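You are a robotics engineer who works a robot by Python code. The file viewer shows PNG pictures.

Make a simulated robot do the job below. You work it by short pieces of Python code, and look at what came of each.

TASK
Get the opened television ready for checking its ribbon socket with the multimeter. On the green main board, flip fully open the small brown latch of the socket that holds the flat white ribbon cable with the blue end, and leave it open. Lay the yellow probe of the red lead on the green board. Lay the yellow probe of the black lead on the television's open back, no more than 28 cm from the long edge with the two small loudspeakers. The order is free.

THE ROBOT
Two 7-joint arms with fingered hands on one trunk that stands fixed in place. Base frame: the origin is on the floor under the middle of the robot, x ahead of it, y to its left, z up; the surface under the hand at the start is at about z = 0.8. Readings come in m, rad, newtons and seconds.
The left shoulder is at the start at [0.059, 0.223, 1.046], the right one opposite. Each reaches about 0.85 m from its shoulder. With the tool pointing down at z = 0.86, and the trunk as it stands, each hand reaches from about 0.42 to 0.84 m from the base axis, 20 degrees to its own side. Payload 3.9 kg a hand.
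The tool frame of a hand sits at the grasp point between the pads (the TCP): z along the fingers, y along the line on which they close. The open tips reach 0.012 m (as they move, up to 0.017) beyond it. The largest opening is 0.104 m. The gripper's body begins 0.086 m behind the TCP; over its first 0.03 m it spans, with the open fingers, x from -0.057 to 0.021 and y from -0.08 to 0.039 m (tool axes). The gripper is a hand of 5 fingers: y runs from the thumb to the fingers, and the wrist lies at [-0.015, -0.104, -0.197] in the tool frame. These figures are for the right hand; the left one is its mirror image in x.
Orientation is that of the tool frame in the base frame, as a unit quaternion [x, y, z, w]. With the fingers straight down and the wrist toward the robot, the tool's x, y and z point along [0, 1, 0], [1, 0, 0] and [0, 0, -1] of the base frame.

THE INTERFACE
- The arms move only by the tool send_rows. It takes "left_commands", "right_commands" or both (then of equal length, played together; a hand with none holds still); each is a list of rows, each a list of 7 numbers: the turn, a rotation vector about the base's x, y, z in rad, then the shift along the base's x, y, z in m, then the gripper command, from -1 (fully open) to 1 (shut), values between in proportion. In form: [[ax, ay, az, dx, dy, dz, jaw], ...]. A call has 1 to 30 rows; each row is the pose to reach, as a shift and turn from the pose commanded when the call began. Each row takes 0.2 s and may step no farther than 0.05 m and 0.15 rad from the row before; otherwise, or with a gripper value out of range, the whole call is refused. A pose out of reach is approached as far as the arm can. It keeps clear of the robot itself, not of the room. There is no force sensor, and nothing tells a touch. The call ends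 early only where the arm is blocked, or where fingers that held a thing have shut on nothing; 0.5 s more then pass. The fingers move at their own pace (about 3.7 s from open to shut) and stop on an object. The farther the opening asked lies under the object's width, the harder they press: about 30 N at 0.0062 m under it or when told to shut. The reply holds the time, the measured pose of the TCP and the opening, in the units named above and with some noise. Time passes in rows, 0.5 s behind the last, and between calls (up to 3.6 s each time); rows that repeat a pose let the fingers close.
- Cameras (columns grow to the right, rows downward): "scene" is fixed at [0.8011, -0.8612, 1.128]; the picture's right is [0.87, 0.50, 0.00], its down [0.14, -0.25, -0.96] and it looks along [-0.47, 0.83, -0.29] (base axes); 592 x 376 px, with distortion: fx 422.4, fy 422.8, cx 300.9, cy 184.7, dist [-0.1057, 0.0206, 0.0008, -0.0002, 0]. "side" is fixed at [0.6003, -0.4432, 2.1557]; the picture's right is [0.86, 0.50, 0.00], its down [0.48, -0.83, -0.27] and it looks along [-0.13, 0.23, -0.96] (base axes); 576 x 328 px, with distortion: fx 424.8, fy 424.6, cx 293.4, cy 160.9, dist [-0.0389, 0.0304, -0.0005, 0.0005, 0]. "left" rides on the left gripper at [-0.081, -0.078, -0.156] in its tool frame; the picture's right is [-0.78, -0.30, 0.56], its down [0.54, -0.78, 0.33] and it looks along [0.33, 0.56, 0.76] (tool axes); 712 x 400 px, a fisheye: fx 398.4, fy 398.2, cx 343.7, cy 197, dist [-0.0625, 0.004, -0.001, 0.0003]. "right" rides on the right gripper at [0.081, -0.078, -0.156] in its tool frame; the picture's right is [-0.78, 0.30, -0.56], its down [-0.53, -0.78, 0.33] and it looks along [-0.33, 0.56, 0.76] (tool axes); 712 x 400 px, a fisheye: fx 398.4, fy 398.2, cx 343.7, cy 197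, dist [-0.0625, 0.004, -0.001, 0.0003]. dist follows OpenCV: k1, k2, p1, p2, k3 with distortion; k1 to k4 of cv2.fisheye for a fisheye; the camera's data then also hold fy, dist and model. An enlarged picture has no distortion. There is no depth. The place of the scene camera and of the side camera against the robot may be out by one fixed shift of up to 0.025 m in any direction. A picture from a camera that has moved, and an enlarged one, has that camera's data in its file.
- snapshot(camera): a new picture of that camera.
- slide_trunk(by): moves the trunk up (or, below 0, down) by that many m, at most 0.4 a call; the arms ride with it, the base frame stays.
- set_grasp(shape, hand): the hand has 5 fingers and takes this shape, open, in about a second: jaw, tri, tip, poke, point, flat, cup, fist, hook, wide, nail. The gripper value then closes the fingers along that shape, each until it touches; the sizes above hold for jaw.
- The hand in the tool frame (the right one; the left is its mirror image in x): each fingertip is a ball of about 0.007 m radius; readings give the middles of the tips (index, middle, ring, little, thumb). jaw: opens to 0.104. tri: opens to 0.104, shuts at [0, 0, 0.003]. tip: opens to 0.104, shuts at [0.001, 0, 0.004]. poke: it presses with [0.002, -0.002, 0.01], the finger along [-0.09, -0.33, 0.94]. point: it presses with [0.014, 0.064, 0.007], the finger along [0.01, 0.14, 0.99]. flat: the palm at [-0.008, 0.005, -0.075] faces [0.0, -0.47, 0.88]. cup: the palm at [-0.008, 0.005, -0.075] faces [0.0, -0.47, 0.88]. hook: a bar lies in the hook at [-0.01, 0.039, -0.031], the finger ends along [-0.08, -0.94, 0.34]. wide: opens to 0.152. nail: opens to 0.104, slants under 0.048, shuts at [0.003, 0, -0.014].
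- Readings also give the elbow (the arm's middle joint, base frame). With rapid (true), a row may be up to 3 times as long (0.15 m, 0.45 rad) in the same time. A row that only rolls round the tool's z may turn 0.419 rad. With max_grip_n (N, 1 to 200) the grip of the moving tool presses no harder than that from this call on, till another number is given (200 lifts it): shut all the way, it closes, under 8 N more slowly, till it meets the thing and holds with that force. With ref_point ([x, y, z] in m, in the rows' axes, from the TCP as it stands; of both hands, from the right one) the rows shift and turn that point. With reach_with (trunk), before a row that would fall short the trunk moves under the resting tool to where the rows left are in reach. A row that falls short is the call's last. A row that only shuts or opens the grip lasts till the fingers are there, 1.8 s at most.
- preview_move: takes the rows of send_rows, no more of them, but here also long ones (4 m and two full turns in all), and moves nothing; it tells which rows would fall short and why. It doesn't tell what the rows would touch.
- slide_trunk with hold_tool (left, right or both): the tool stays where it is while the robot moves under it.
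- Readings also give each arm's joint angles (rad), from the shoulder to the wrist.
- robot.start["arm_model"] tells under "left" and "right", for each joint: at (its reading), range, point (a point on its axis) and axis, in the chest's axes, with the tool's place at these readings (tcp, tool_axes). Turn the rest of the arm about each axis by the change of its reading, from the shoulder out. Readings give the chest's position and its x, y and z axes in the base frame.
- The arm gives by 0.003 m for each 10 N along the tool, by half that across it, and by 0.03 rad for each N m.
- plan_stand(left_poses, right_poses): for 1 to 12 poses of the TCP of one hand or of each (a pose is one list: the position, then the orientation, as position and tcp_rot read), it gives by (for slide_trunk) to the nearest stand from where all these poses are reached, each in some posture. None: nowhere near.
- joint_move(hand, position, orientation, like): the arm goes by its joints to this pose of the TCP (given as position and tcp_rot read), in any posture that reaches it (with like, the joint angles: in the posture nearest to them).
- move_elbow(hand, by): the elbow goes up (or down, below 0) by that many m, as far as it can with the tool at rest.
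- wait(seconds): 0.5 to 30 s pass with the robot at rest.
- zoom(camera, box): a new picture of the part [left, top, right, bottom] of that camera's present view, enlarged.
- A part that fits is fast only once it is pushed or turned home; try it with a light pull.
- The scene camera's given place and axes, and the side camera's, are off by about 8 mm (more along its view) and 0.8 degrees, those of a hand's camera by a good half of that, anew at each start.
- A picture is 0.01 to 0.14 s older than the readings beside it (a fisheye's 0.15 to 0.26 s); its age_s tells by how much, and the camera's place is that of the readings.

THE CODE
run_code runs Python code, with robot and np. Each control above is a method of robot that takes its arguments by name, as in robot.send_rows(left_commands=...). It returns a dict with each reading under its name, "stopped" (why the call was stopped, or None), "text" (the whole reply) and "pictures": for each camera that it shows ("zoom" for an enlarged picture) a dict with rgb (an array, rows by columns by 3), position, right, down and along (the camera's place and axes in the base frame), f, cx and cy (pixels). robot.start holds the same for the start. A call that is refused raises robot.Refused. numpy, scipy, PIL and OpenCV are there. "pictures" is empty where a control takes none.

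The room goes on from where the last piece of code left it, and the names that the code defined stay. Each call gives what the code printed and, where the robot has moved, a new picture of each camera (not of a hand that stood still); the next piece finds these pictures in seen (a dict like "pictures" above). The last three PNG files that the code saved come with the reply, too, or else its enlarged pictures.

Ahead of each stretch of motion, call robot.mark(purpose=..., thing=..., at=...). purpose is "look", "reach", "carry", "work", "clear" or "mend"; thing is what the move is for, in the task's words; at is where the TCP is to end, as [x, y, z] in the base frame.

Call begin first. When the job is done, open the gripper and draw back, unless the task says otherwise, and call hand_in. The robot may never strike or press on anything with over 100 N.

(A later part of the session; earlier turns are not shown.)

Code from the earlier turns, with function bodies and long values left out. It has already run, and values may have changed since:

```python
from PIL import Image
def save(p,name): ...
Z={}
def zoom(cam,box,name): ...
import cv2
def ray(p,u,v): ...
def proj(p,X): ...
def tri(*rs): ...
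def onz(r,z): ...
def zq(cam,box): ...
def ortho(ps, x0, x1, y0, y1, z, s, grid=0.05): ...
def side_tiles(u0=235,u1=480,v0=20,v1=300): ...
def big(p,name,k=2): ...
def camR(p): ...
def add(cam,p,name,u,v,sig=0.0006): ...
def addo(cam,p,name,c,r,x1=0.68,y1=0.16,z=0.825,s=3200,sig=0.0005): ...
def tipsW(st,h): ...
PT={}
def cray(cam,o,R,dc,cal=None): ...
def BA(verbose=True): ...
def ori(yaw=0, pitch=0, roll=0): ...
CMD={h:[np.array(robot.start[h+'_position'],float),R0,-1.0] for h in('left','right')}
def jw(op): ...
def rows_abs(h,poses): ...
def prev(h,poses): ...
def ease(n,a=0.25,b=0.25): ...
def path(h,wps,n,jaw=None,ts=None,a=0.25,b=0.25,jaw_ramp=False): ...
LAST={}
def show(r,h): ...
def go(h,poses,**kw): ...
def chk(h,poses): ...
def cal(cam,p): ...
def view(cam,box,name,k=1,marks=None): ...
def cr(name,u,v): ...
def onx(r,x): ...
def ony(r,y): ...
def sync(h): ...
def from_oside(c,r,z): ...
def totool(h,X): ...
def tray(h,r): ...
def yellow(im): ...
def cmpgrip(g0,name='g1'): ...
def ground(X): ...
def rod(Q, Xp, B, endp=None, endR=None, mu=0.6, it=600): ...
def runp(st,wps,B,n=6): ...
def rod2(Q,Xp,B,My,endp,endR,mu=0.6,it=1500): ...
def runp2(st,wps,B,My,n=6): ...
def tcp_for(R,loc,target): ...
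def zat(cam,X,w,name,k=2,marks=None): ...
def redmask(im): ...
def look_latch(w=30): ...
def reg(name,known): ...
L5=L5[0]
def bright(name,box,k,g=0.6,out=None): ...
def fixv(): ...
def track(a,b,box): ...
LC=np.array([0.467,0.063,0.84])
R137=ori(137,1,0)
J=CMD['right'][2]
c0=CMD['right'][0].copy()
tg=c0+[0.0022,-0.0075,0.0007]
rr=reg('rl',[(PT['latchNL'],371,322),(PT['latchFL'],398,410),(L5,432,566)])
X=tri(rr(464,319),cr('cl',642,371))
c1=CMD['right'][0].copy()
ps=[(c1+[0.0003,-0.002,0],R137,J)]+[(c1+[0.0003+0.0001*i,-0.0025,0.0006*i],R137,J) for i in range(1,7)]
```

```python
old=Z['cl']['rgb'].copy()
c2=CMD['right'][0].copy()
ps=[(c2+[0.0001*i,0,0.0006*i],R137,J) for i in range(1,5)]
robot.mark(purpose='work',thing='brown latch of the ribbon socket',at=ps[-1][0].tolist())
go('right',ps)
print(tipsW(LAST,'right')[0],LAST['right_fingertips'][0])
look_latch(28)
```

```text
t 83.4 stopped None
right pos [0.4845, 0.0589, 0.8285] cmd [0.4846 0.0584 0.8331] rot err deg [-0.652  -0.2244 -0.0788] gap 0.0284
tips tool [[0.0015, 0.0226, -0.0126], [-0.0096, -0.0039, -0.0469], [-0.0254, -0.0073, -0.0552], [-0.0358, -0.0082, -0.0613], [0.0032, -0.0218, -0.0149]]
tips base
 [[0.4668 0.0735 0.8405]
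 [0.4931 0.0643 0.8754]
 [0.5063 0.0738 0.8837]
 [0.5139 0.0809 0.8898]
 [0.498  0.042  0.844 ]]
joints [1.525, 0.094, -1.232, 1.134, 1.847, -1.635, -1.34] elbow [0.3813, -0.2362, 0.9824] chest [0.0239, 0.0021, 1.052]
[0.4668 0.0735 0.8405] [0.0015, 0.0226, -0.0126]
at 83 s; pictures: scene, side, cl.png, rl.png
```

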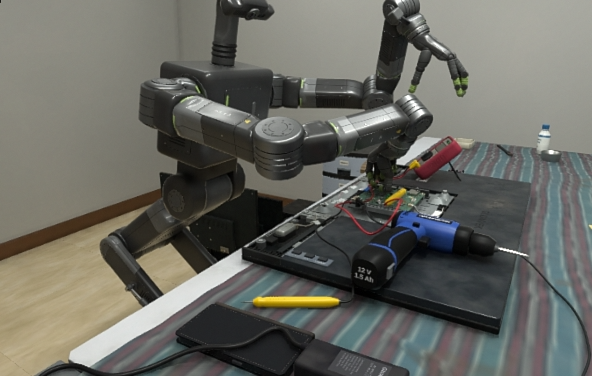

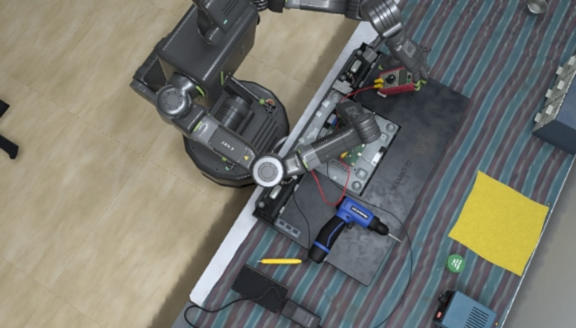

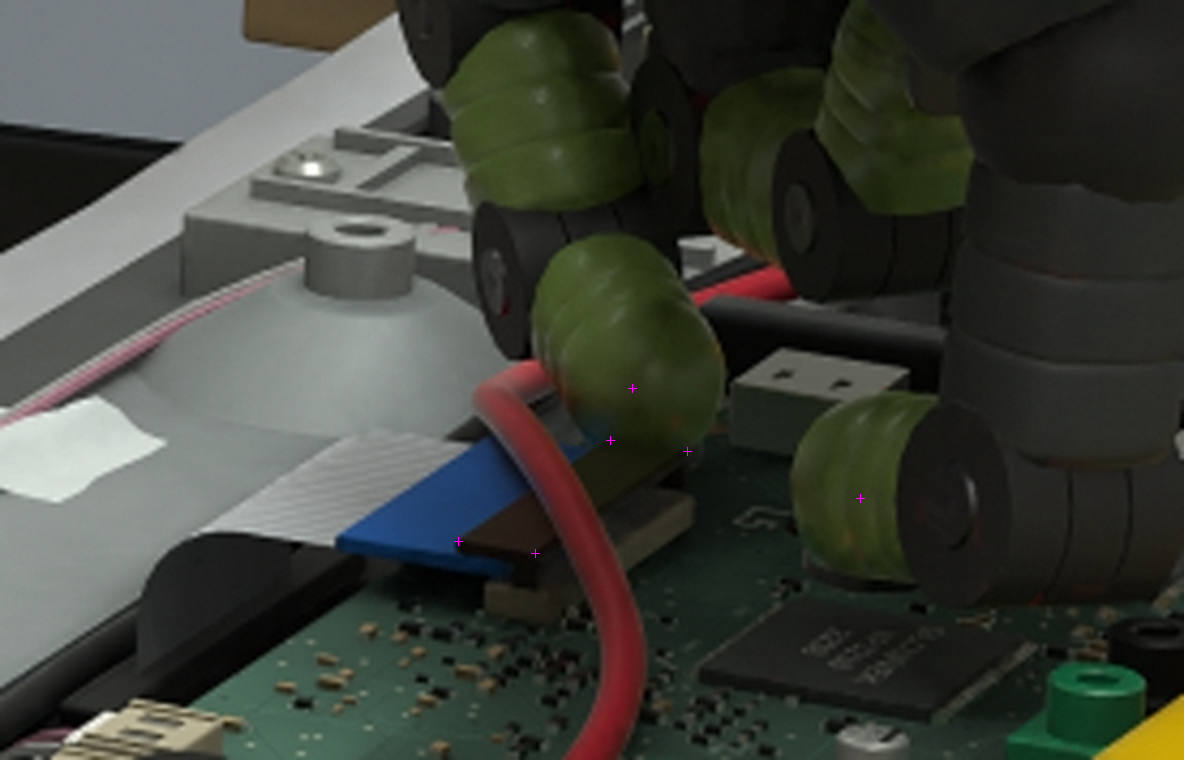

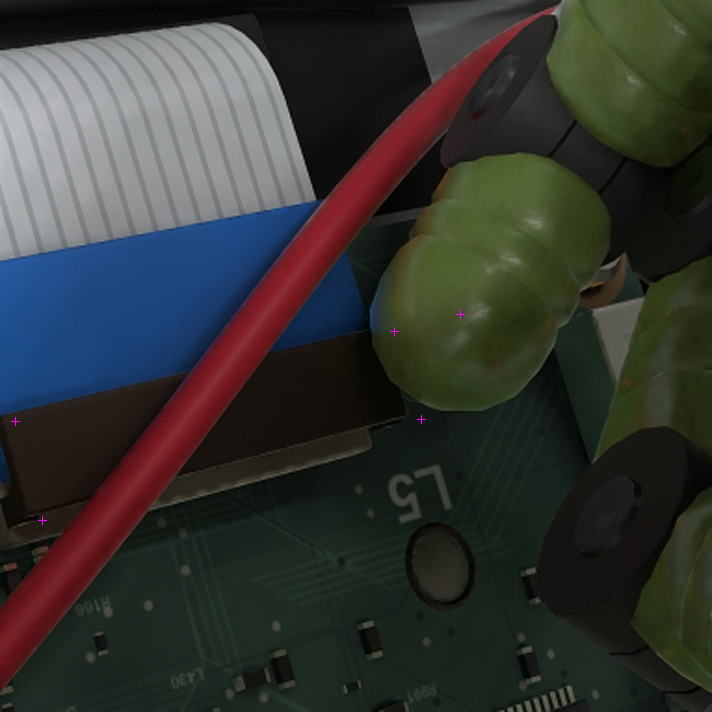

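```python
held=Z['cl']['rgb'].copy(); heldr=Z['rl']['rgb'].copy()
def avgz(cam,X,w,name,k,n=6):
    A=[]
    for i in range(n):
        q=zat(cam,X,w,name,k);A.append(q['rgb'].astype(float))
    q['rgb']=np.mean(A,0).astype(np.uint8);Z[name]=q
    Image.fromarray((255*(np.mean(A,0)/255)**0.6).astype(np.uint8)).save(name+'.png');return q
q=avgz('scene',np.array([0.466,0.053,0.837]),16,'h1',2)
q=avgz('right',np.array([0.468,0.068,0.836]),50,'h2',1)
q=avgz('right',np.array([0.468,0.036,0.836]),50,'h3',1)
```

```text
at 83 s; pictures: h1.png, h2.png, h3.png
```

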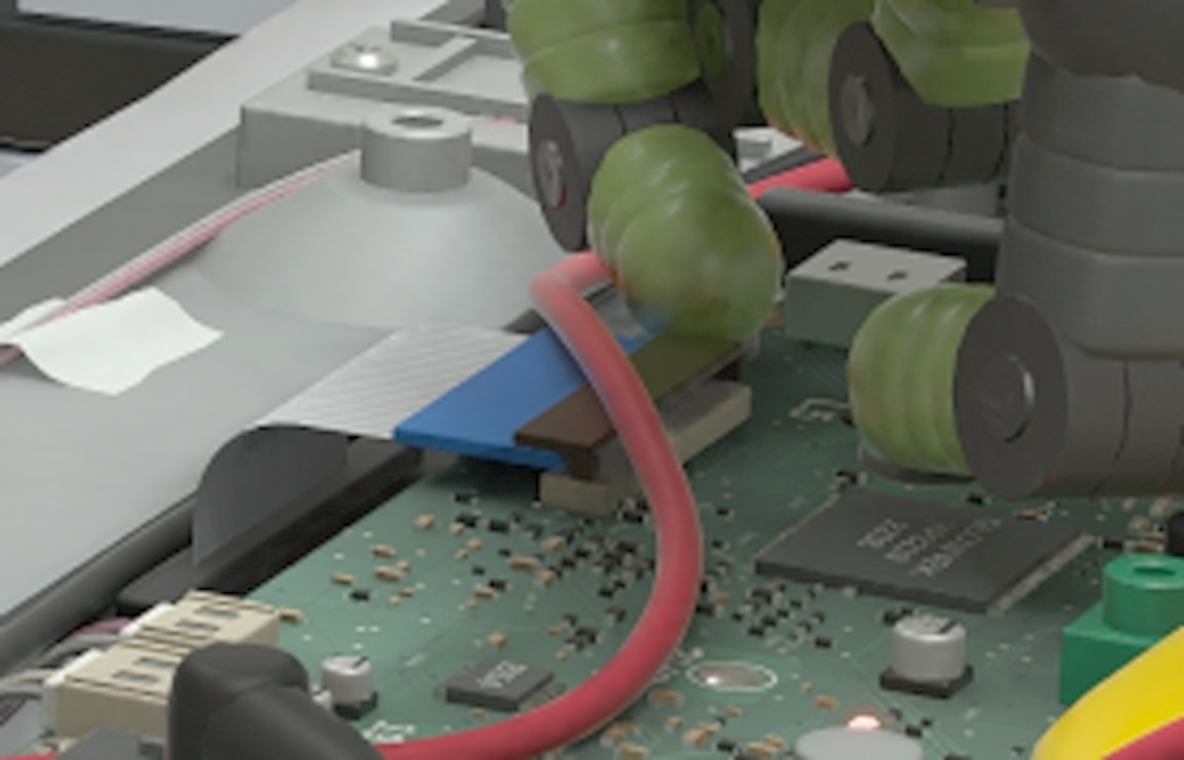

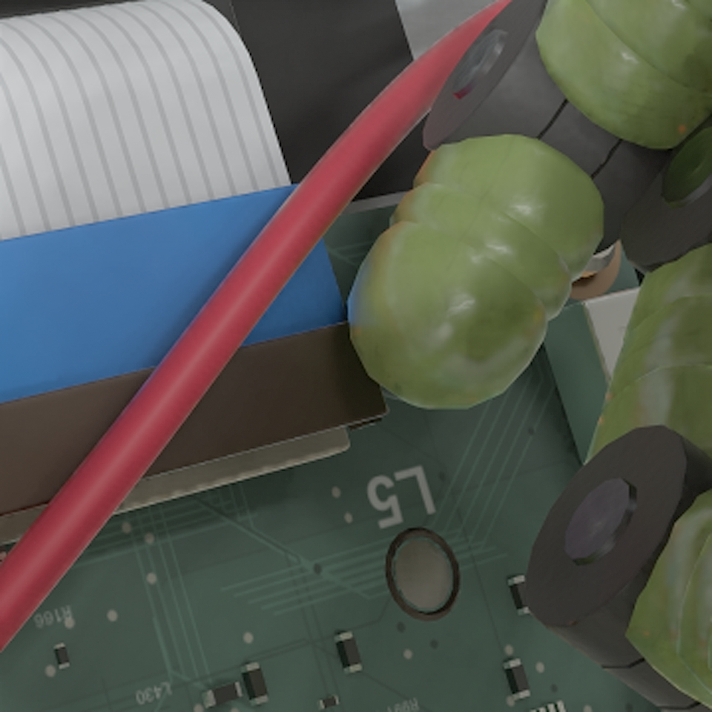

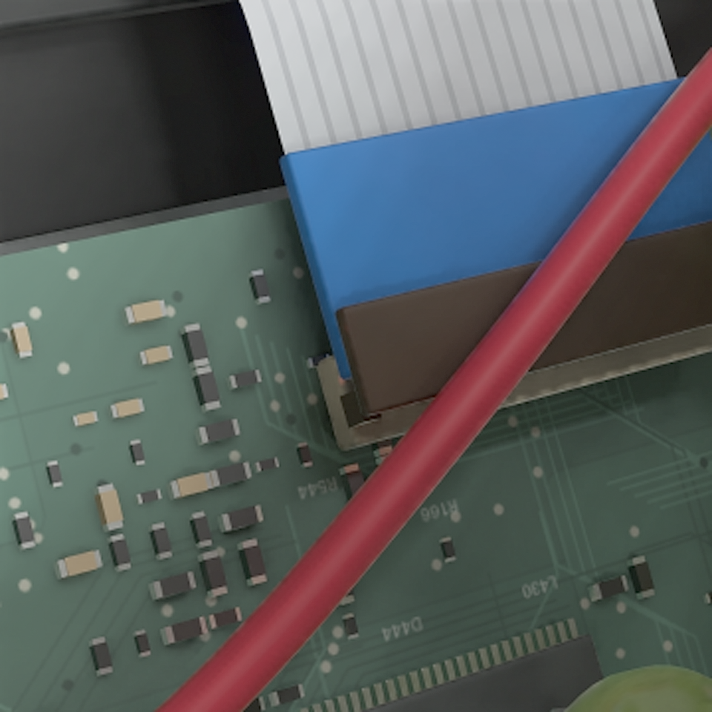

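```python
print(list(Z.keys()))
a=Z['s2']['rgb'].astype(float)
b=np.mean([zat('scene',np.array([0.48,0.02,0.84]),110,'s3',2)['rgb'].astype(float) for i in range(4)],0)
box=(430,260,700,420)
def cropk(a,box,k): 
    return np.asarray(Image.fromarray(np.clip(a,0,255).astype(np.uint8)).crop(box).resize(((box[2]-box[0])*k,(box[3]-box[1])*k),Image.BICUBIC))
g=lambda a:255*(a/255)**0.6
Image.fromarray(np.vstack([cropk(g(a),box,4),cropk(g(b),box,4)])).save('cmp1.png')
Image.fromarray(cropk(128+3*(g(b)-g(a)),box,5)).save('cmp2.png')
```

```text
['s1', 'l1', 'c1', 'l2', 'c2', 's2', 'r1', 's3', 'c3', 'c4', 's4', 'r2', 'c5', 'l3', 's5', 'c6', 's6', 'c7', 'c8', 'r3', 'c9', 'r4', 's7', 'c10', 'r5', 'r5a', 'r6', 'c11', 's8', 'c12', 's9', 'c13', 's10', 'r7', 'c14', 'r8', 'r9', 'g0', 'g1', 'r10', 'c15', 'c16', 'c17', 'r11', 'r12', 'c18', 'cl', 'rl', 'r13', 'c19', 'l4', 'r14', 'c20', 's0', 'h1', 'h2', 'h3']
at 83 s; pictures: s3.png, cmp1.png, cmp2.png
```

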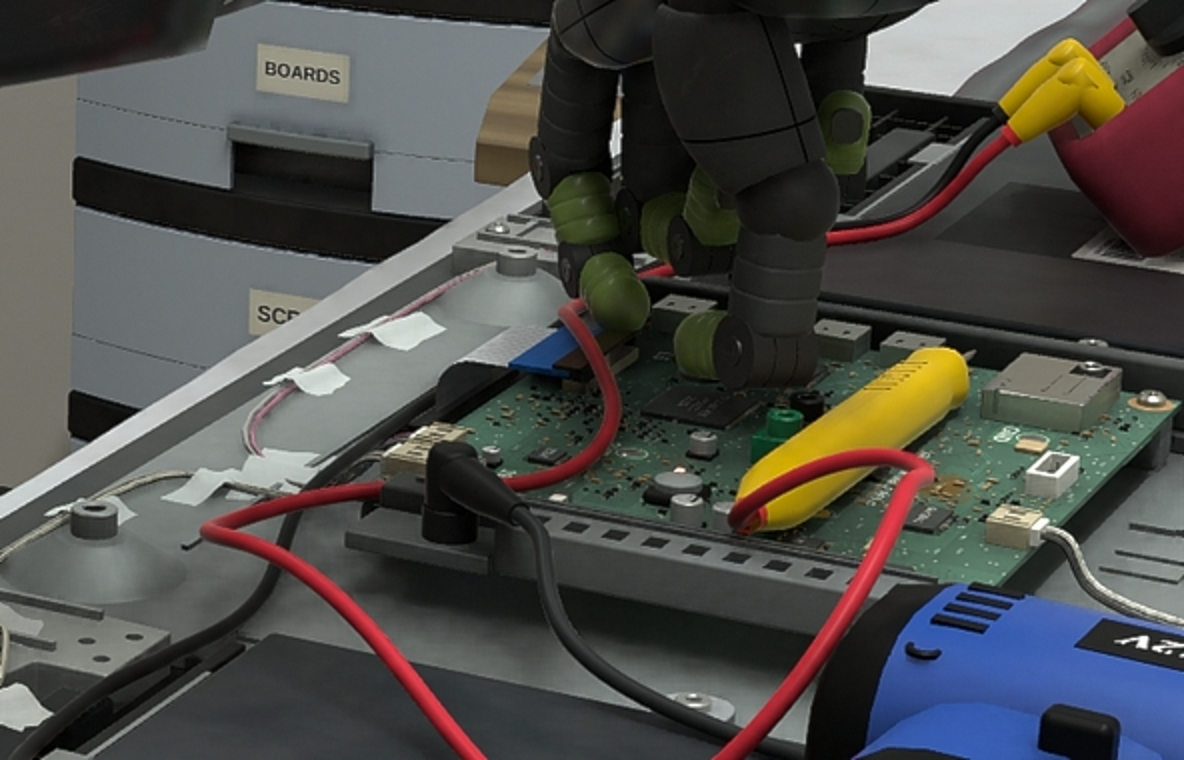

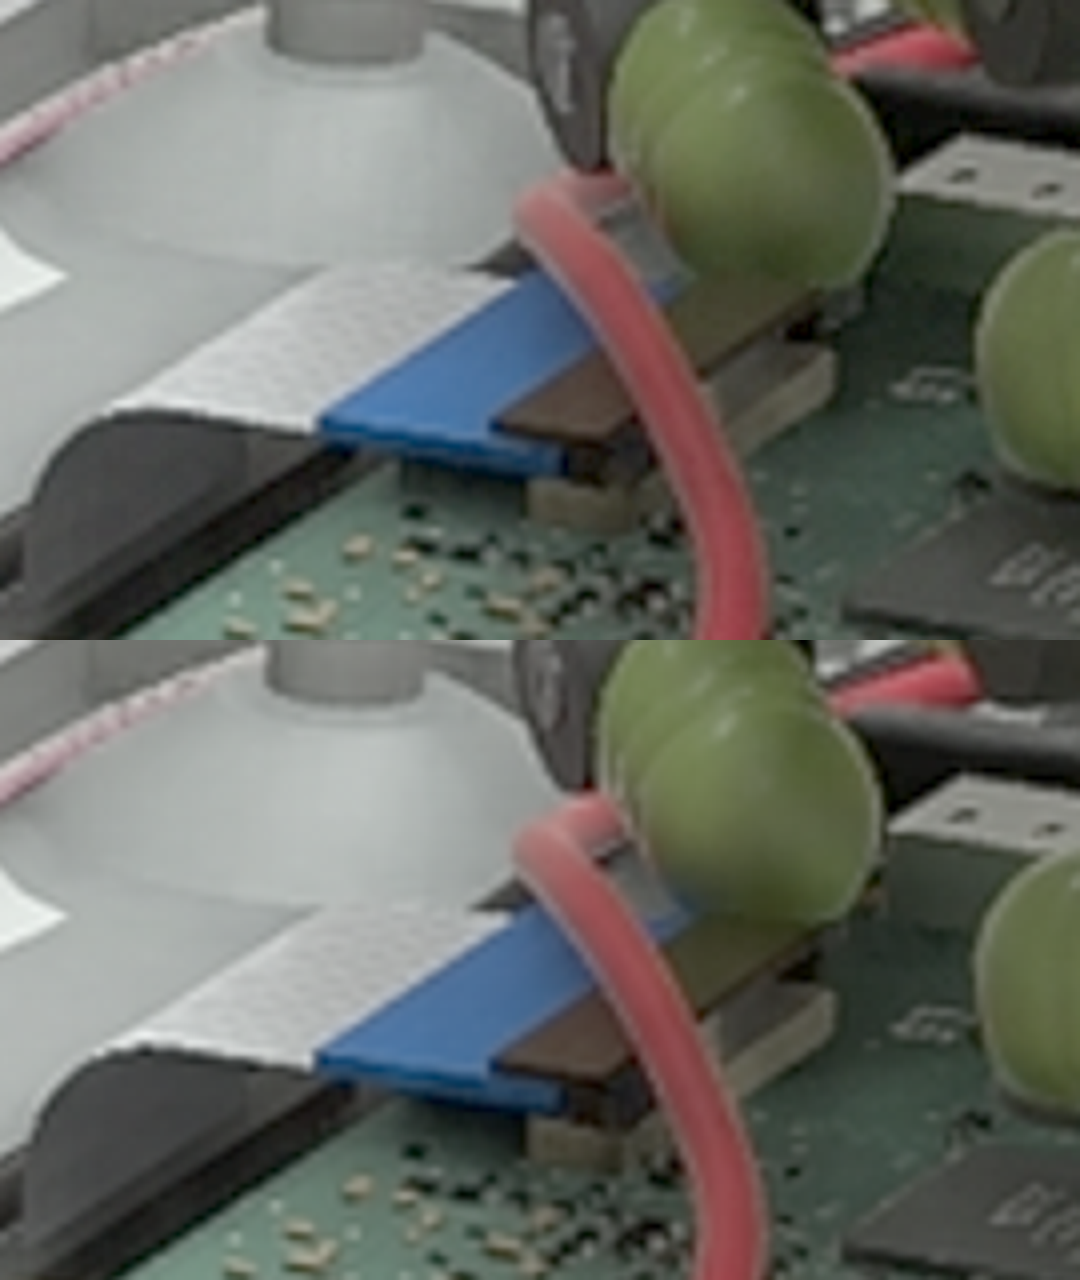

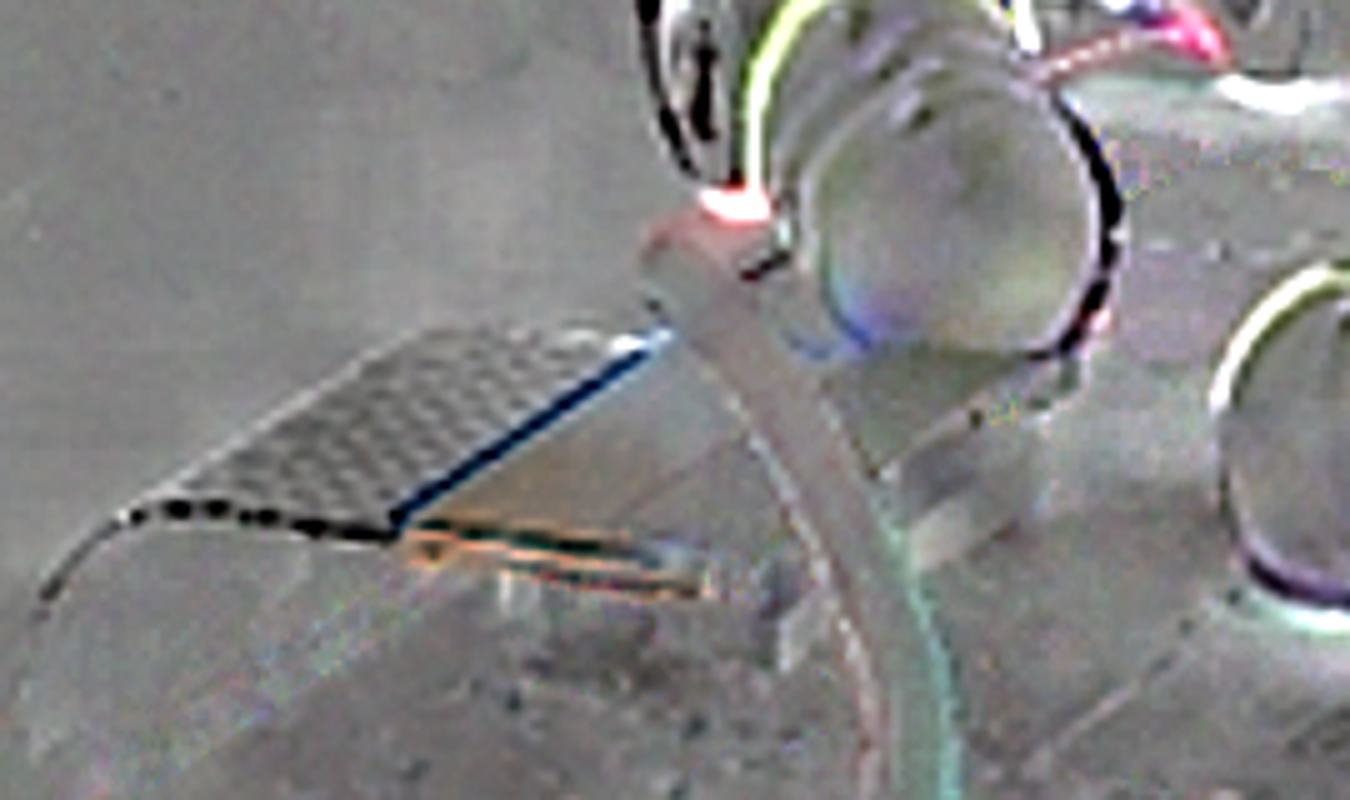

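```python
def shift(a,b,box):
    # displacement (px) of patch from a to b
    f=lambda im:cv2.GaussianBlur(im.astype(np.float32),(0,0),1.5)
    A=f(a)[box[1]:box[3],box[0]:box[2]];m=45
    B=f(b)[box[1]-m:box[3]+m,box[0]-m:box[2]+m]
    r=cv2.matchTemplate(B,A,cv2.TM_CCOEFF_NORMED);j,i=np.unravel_index(r.argmax(),r.shape)
    j=np.clip(j,1,2*m-1);i=np.clip(i,1,2*m-1)
    sp=lambda l,c,r_:0.5*(l-r_)/(l-2*c+r_)
    return np.round([i-m+sp(*r[j,i-1:i+2]),j-m+sp(*r[j-1:j+2,i]),r.max()],2)
def meas():
    look_latch(28);b=Z['cl']['rgb']
    print('blue',shift(held,b,(320,515,400,570)),'ball',shift(held,b,(570,250,700,400)),'thumb',shift(held,b,(820,420,1000,570)),'latch',shift(held,b,(465,520,530,560)))
c3=CMD['right'][0].copy()
ps=[(c3+[0,0.0005,-0.0015],R137,J),(c3+[-0.0003,0.002,-0.003],R137,J),(c3+[-0.0006,0.004,-0.003],R137,J),(c3+[-0.0008,0.0055,-0.003],R137,J)]
robot.mark(purpose='mend',thing='brown latch of the ribbon socket',at=ps[-1][0].tolist())
go('right',ps);meas()
```

```text
t 84.7 stopped None
right pos [0.4828, 0.0626, 0.8264] cmd [0.4838 0.0639 0.8301] rot err deg [-0.5487 -0.1772  0.1775] gap 0.0278
tips tool [[0.0013, 0.0189, -0.0141], [-0.0096, -0.0039, -0.0469], [-0.0254, -0.0073, -0.0552], [-0.0358, -0.0082, -0.0613], [0.0032, -0.0218, -0.0149]]
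tips base
 [[0.4678 0.0748 0.84  ]
 [0.4914 0.068  0.8733]
 [0.5045 0.0775 0.8816]
 [0.5122 0.0846 0.8877]
 [0.4964 0.0458 0.8419]]
joints [1.522, 0.08, -1.236, 1.124, 1.841, -1.632, -1.342] elbow [0.3794, -0.2317, 0.9783] chest [0.023, 0.0015, 1.053]
blue [-0.03 -0.14  1.  ] ball [2.71 1.79 0.89] thumb [-5.32 18.37  0.98] latch [-0.03 -0.04  1.  ]
at 85 s; pictures: scene, right, side, cl.png, rl.png
```

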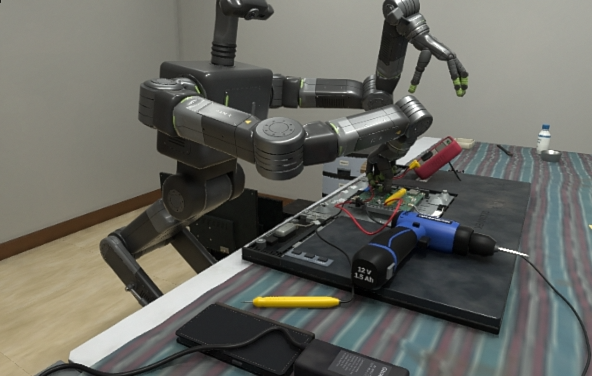

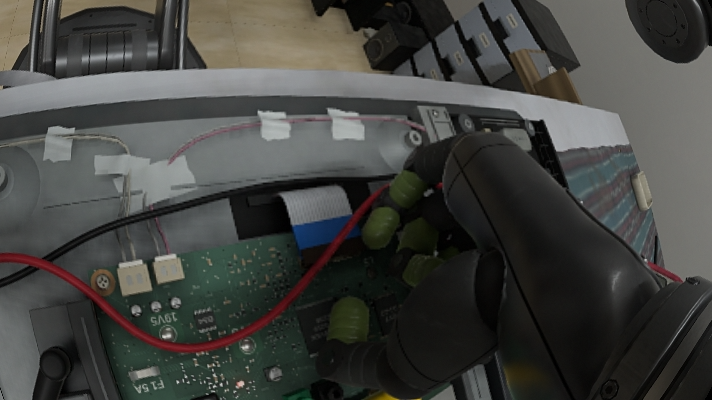

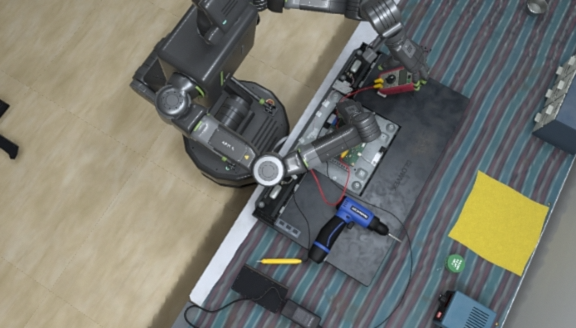

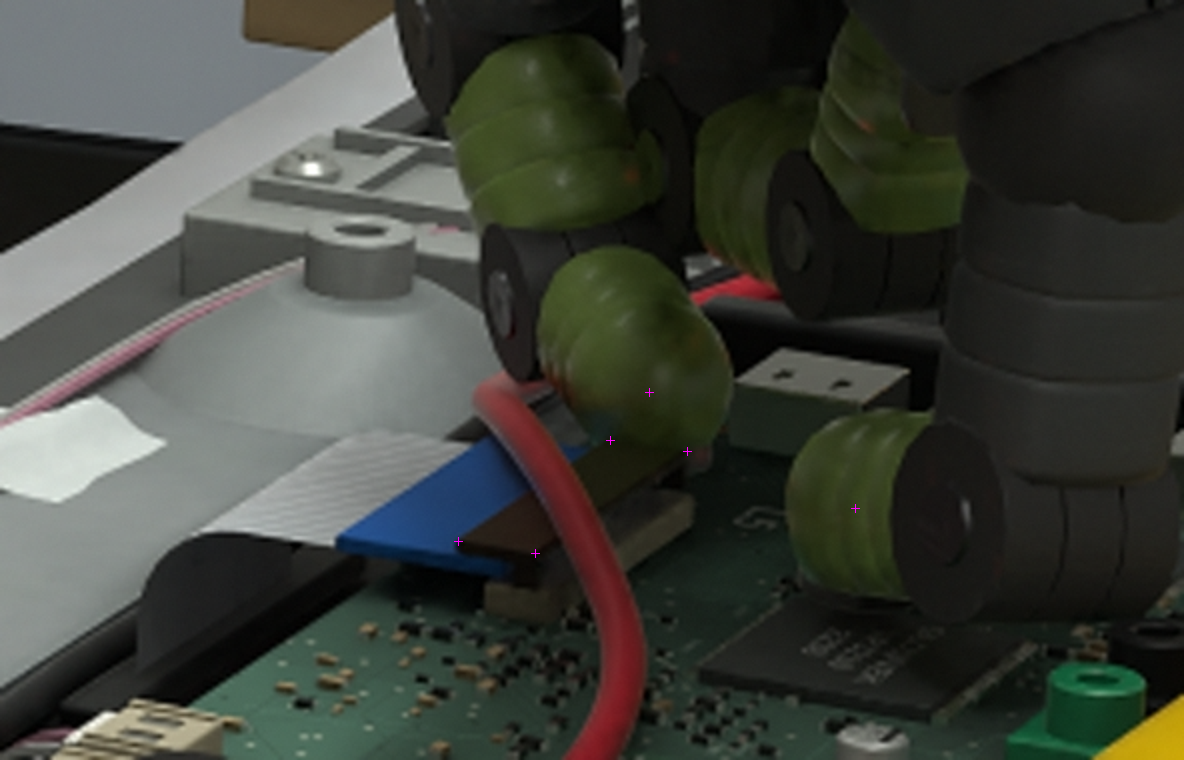

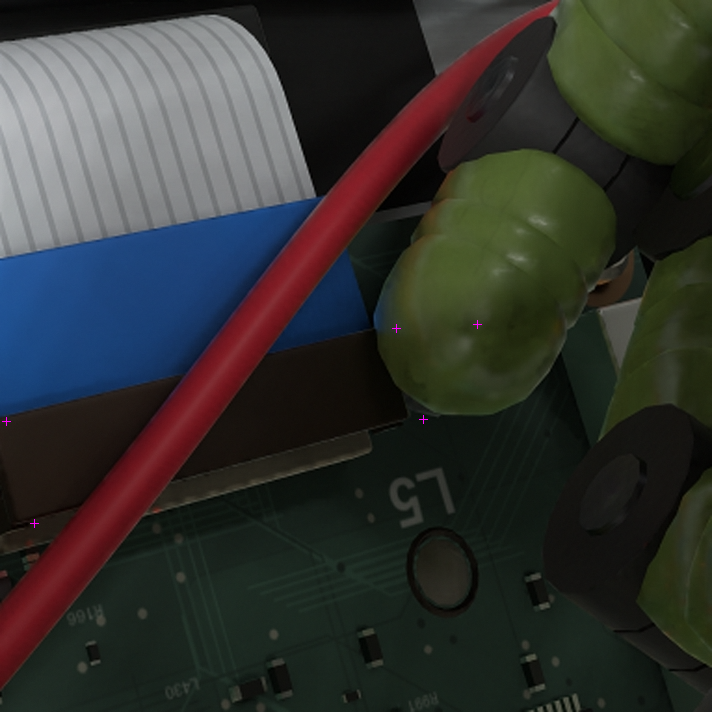

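```python
for i in range(3):
    s=robot.snapshot(camera='right')
    print([ (k,s[k]) for k in s if k in('right_position','right_finger_gap','time')], s.get('right_fingertips',[None])[0])
q=avgz('scene',np.array([0.466,0.075,0.840]),16,'h1',2,3)
bright('h1',[420,200,760,560],3)
q=avgz('right',np.array([0.462,0.078,0.838]),50,'h2',1,3)
q=avgz('side',np.array([0.462,0.078,0.838]),30,'h3',2,3)
```

```text
[] None
[] None
[] None
at 85 s; pictures: h1_b.png, h2.png, h3.png
```

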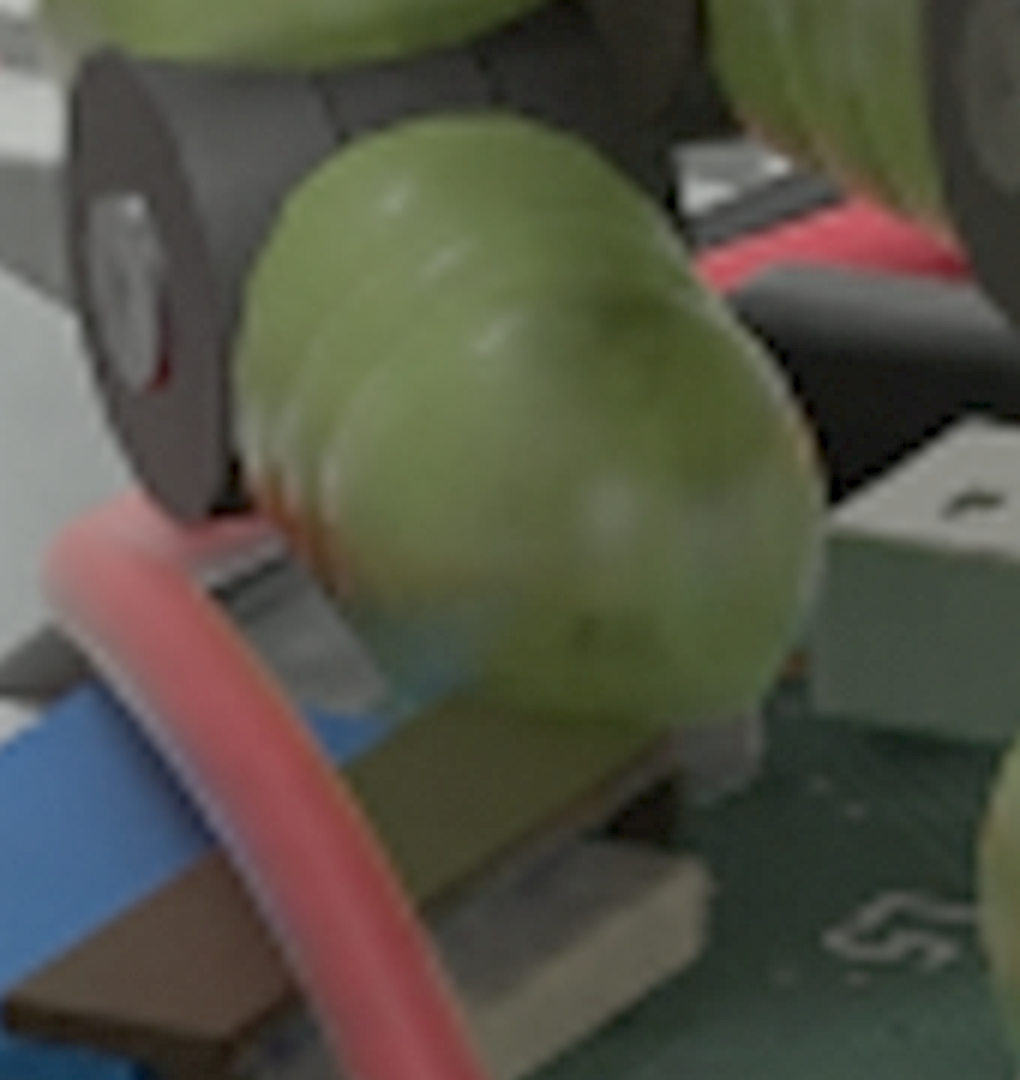

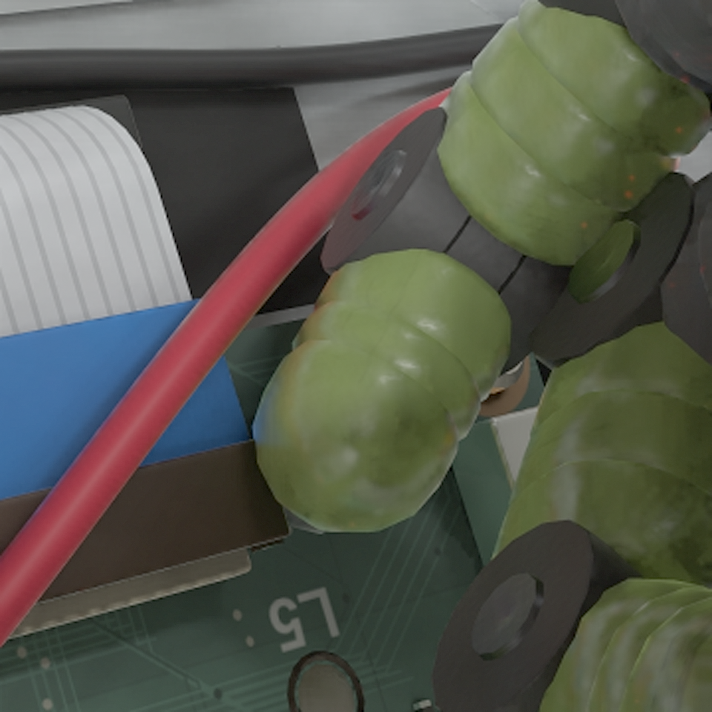

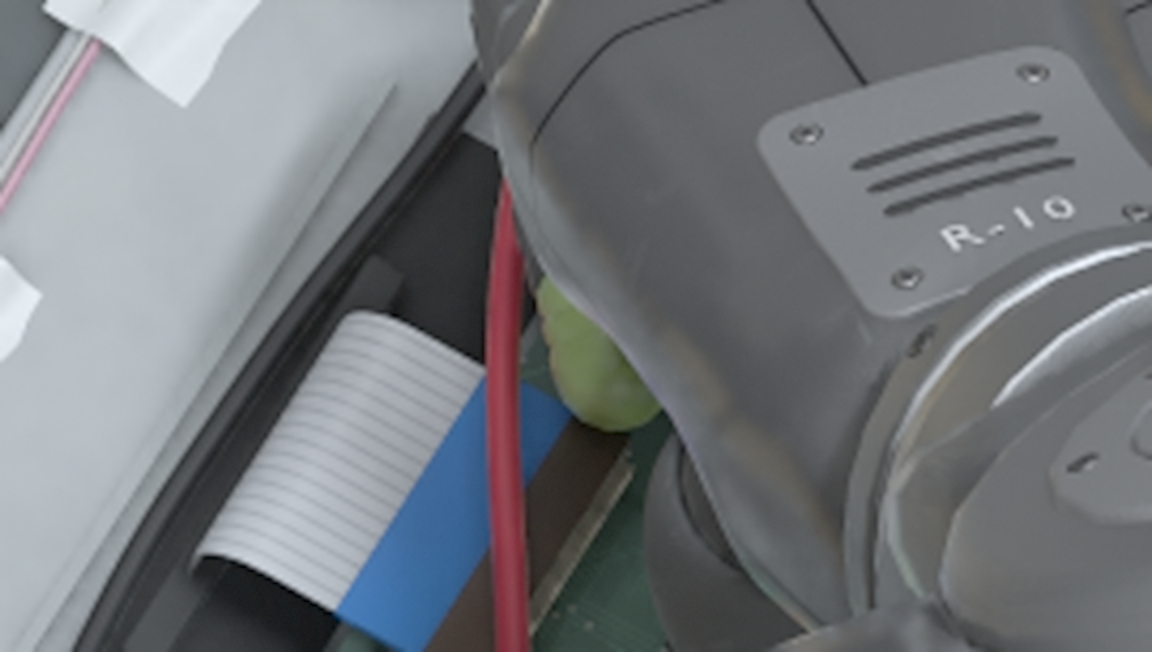

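```python
sideref=zat('side',np.array([0.462,0.078,0.838]),30,'sl',2)['rgb'].copy(); wedged=Z['cl']['rgb'].copy()
c4=CMD['right'][0].copy()
ps=[(np.array([0.4834,0.0645,0.8288]),R137,J),(np.array([0.4830,0.0660,0.8280]),R137,J),(np.array([0.4828,0.0675,0.8280]),R137,J)]
robot.mark(purpose='mend',thing='brown latch of the ribbon socket',at=ps[-1][0].tolist())
go('right',ps);meas();zat('side',np.array([0.462,0.078,0.838]),30,'sl',2);
```

```text
t 85.9 stopped None
right pos [0.4835, 0.0663, 0.8271] cmd [0.4828 0.0675 0.828 ] rot err deg [-0.2319 -0.0406  0.0279] gap 0.0268
tips tool [[0.0028, 0.0178, -0.0147], [-0.0096, -0.0039, -0.0469], [-0.0254, -0.0073, -0.0552], [-0.0358, -0.0082, -0.0613], [0.0018, -0.0223, -0.0145]]
tips base
 [[0.4684 0.0766 0.8414]
 [0.4923 0.0714 0.874 ]
 [0.5054 0.0808 0.8824]
 [0.5131 0.0879 0.8885]
 [0.4984 0.05   0.8421]]
joints [1.524, 0.07, -1.232, 1.112, 1.841, -1.632, -1.342] elbow [0.3787, -0.2259, 0.9831] chest [0.0227, 0.0011, 1.0531]
blue [0.27 0.64 1.  ] ball [ 35.11 -20.25   0.73] thumb [ 17.4  -15.72   0.99] latch [-0.17  0.73  0.99]
at 86 s; pictures: scene, right, side, cl.png, rl.png, sl.png
```

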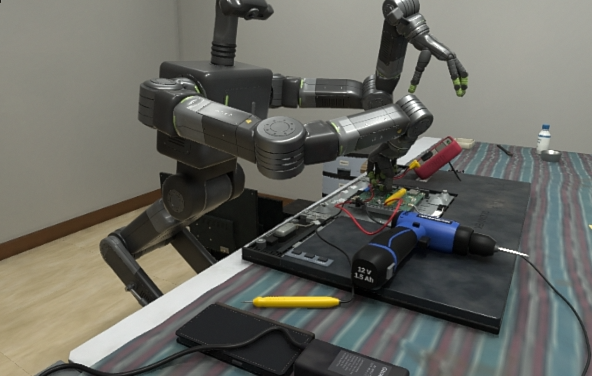

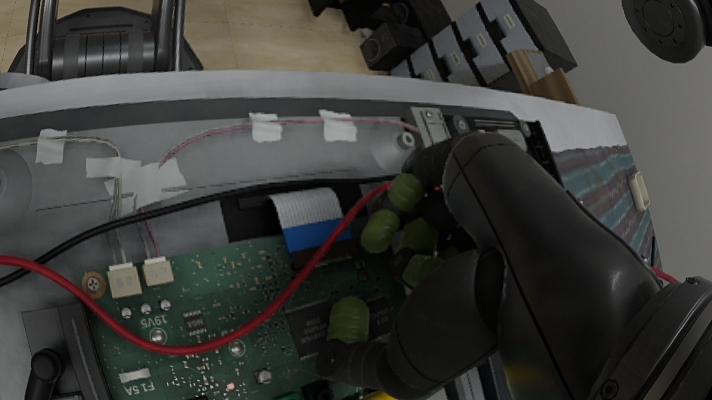

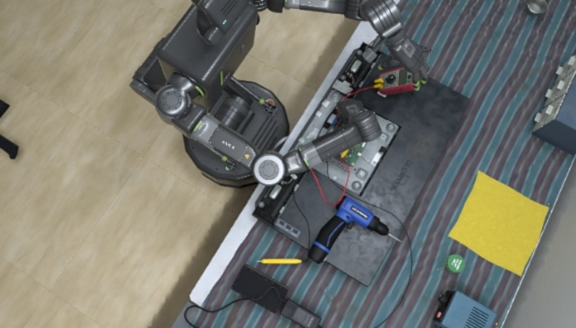

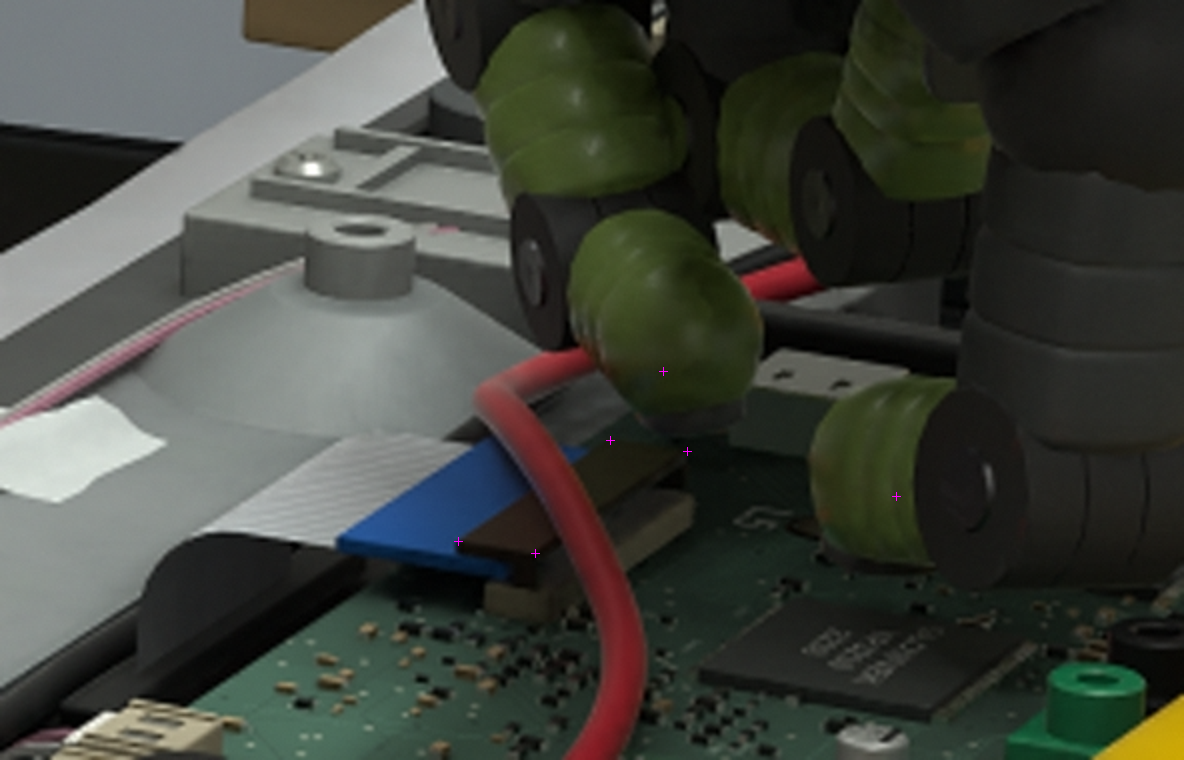

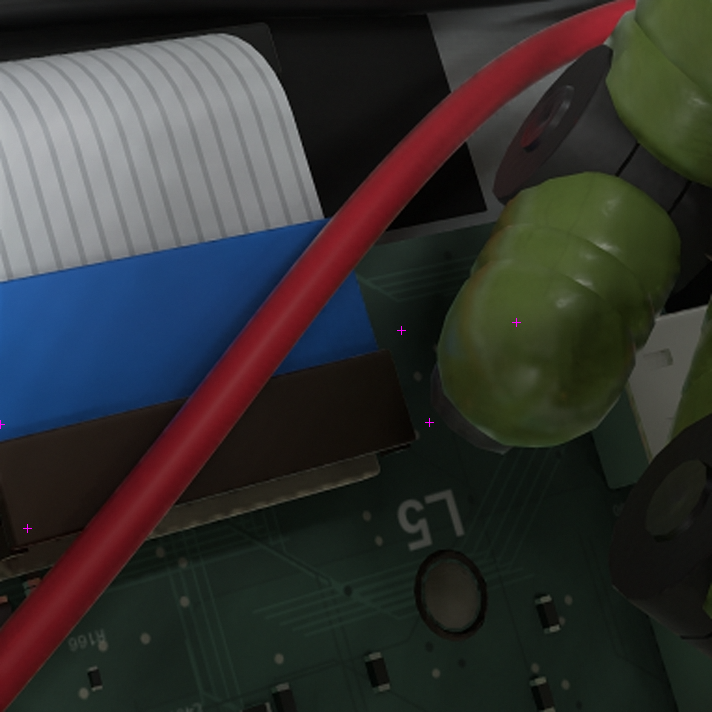

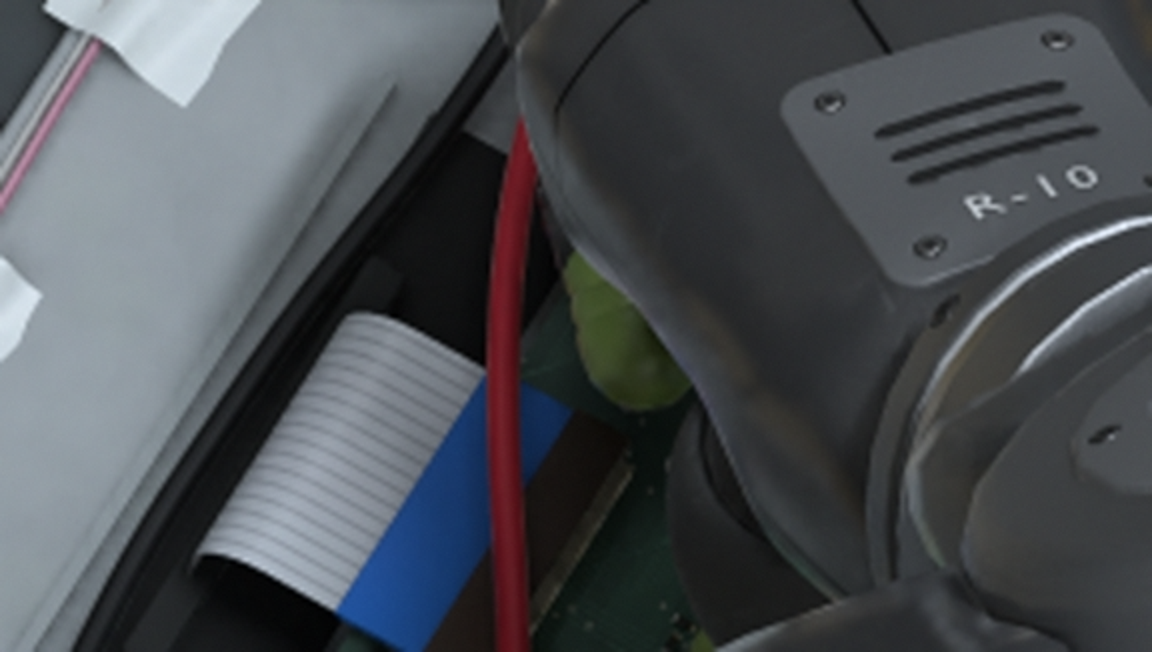

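```python
a=Z['s2']['rgb'].astype(float);b_held=b.copy()
b=np.mean([zat('scene',np.array([0.48,0.02,0.84]),110,'s3',2)['rgb'].astype(float) for i in range(4)],0)
Image.fromarray(np.vstack([cropk(128+3*(g(b)-g(a)),box,4),cropk(128+3*(g(b)-g(b_held)),box,4)])).save('cmp2.png')
q=avgz('scene',LC+[0,0,0.004],28,'cl',2,4)
bright('cl',[500,180,800,560],3,g=0.5)
q=avgz('right',LC,110,'rl',1,4)
bright('rl',[340,240,660,500],3,g=0.5)
Image.open('cmp2.png').save('cmp3.png');Image.open('cl_b.png').save('cl_c.png');Image.open('rl_b.png').save('rl_c.png')
```

```text
at 86 s; pictures: cmp3.png, cl_c.png, rl_c.png
```

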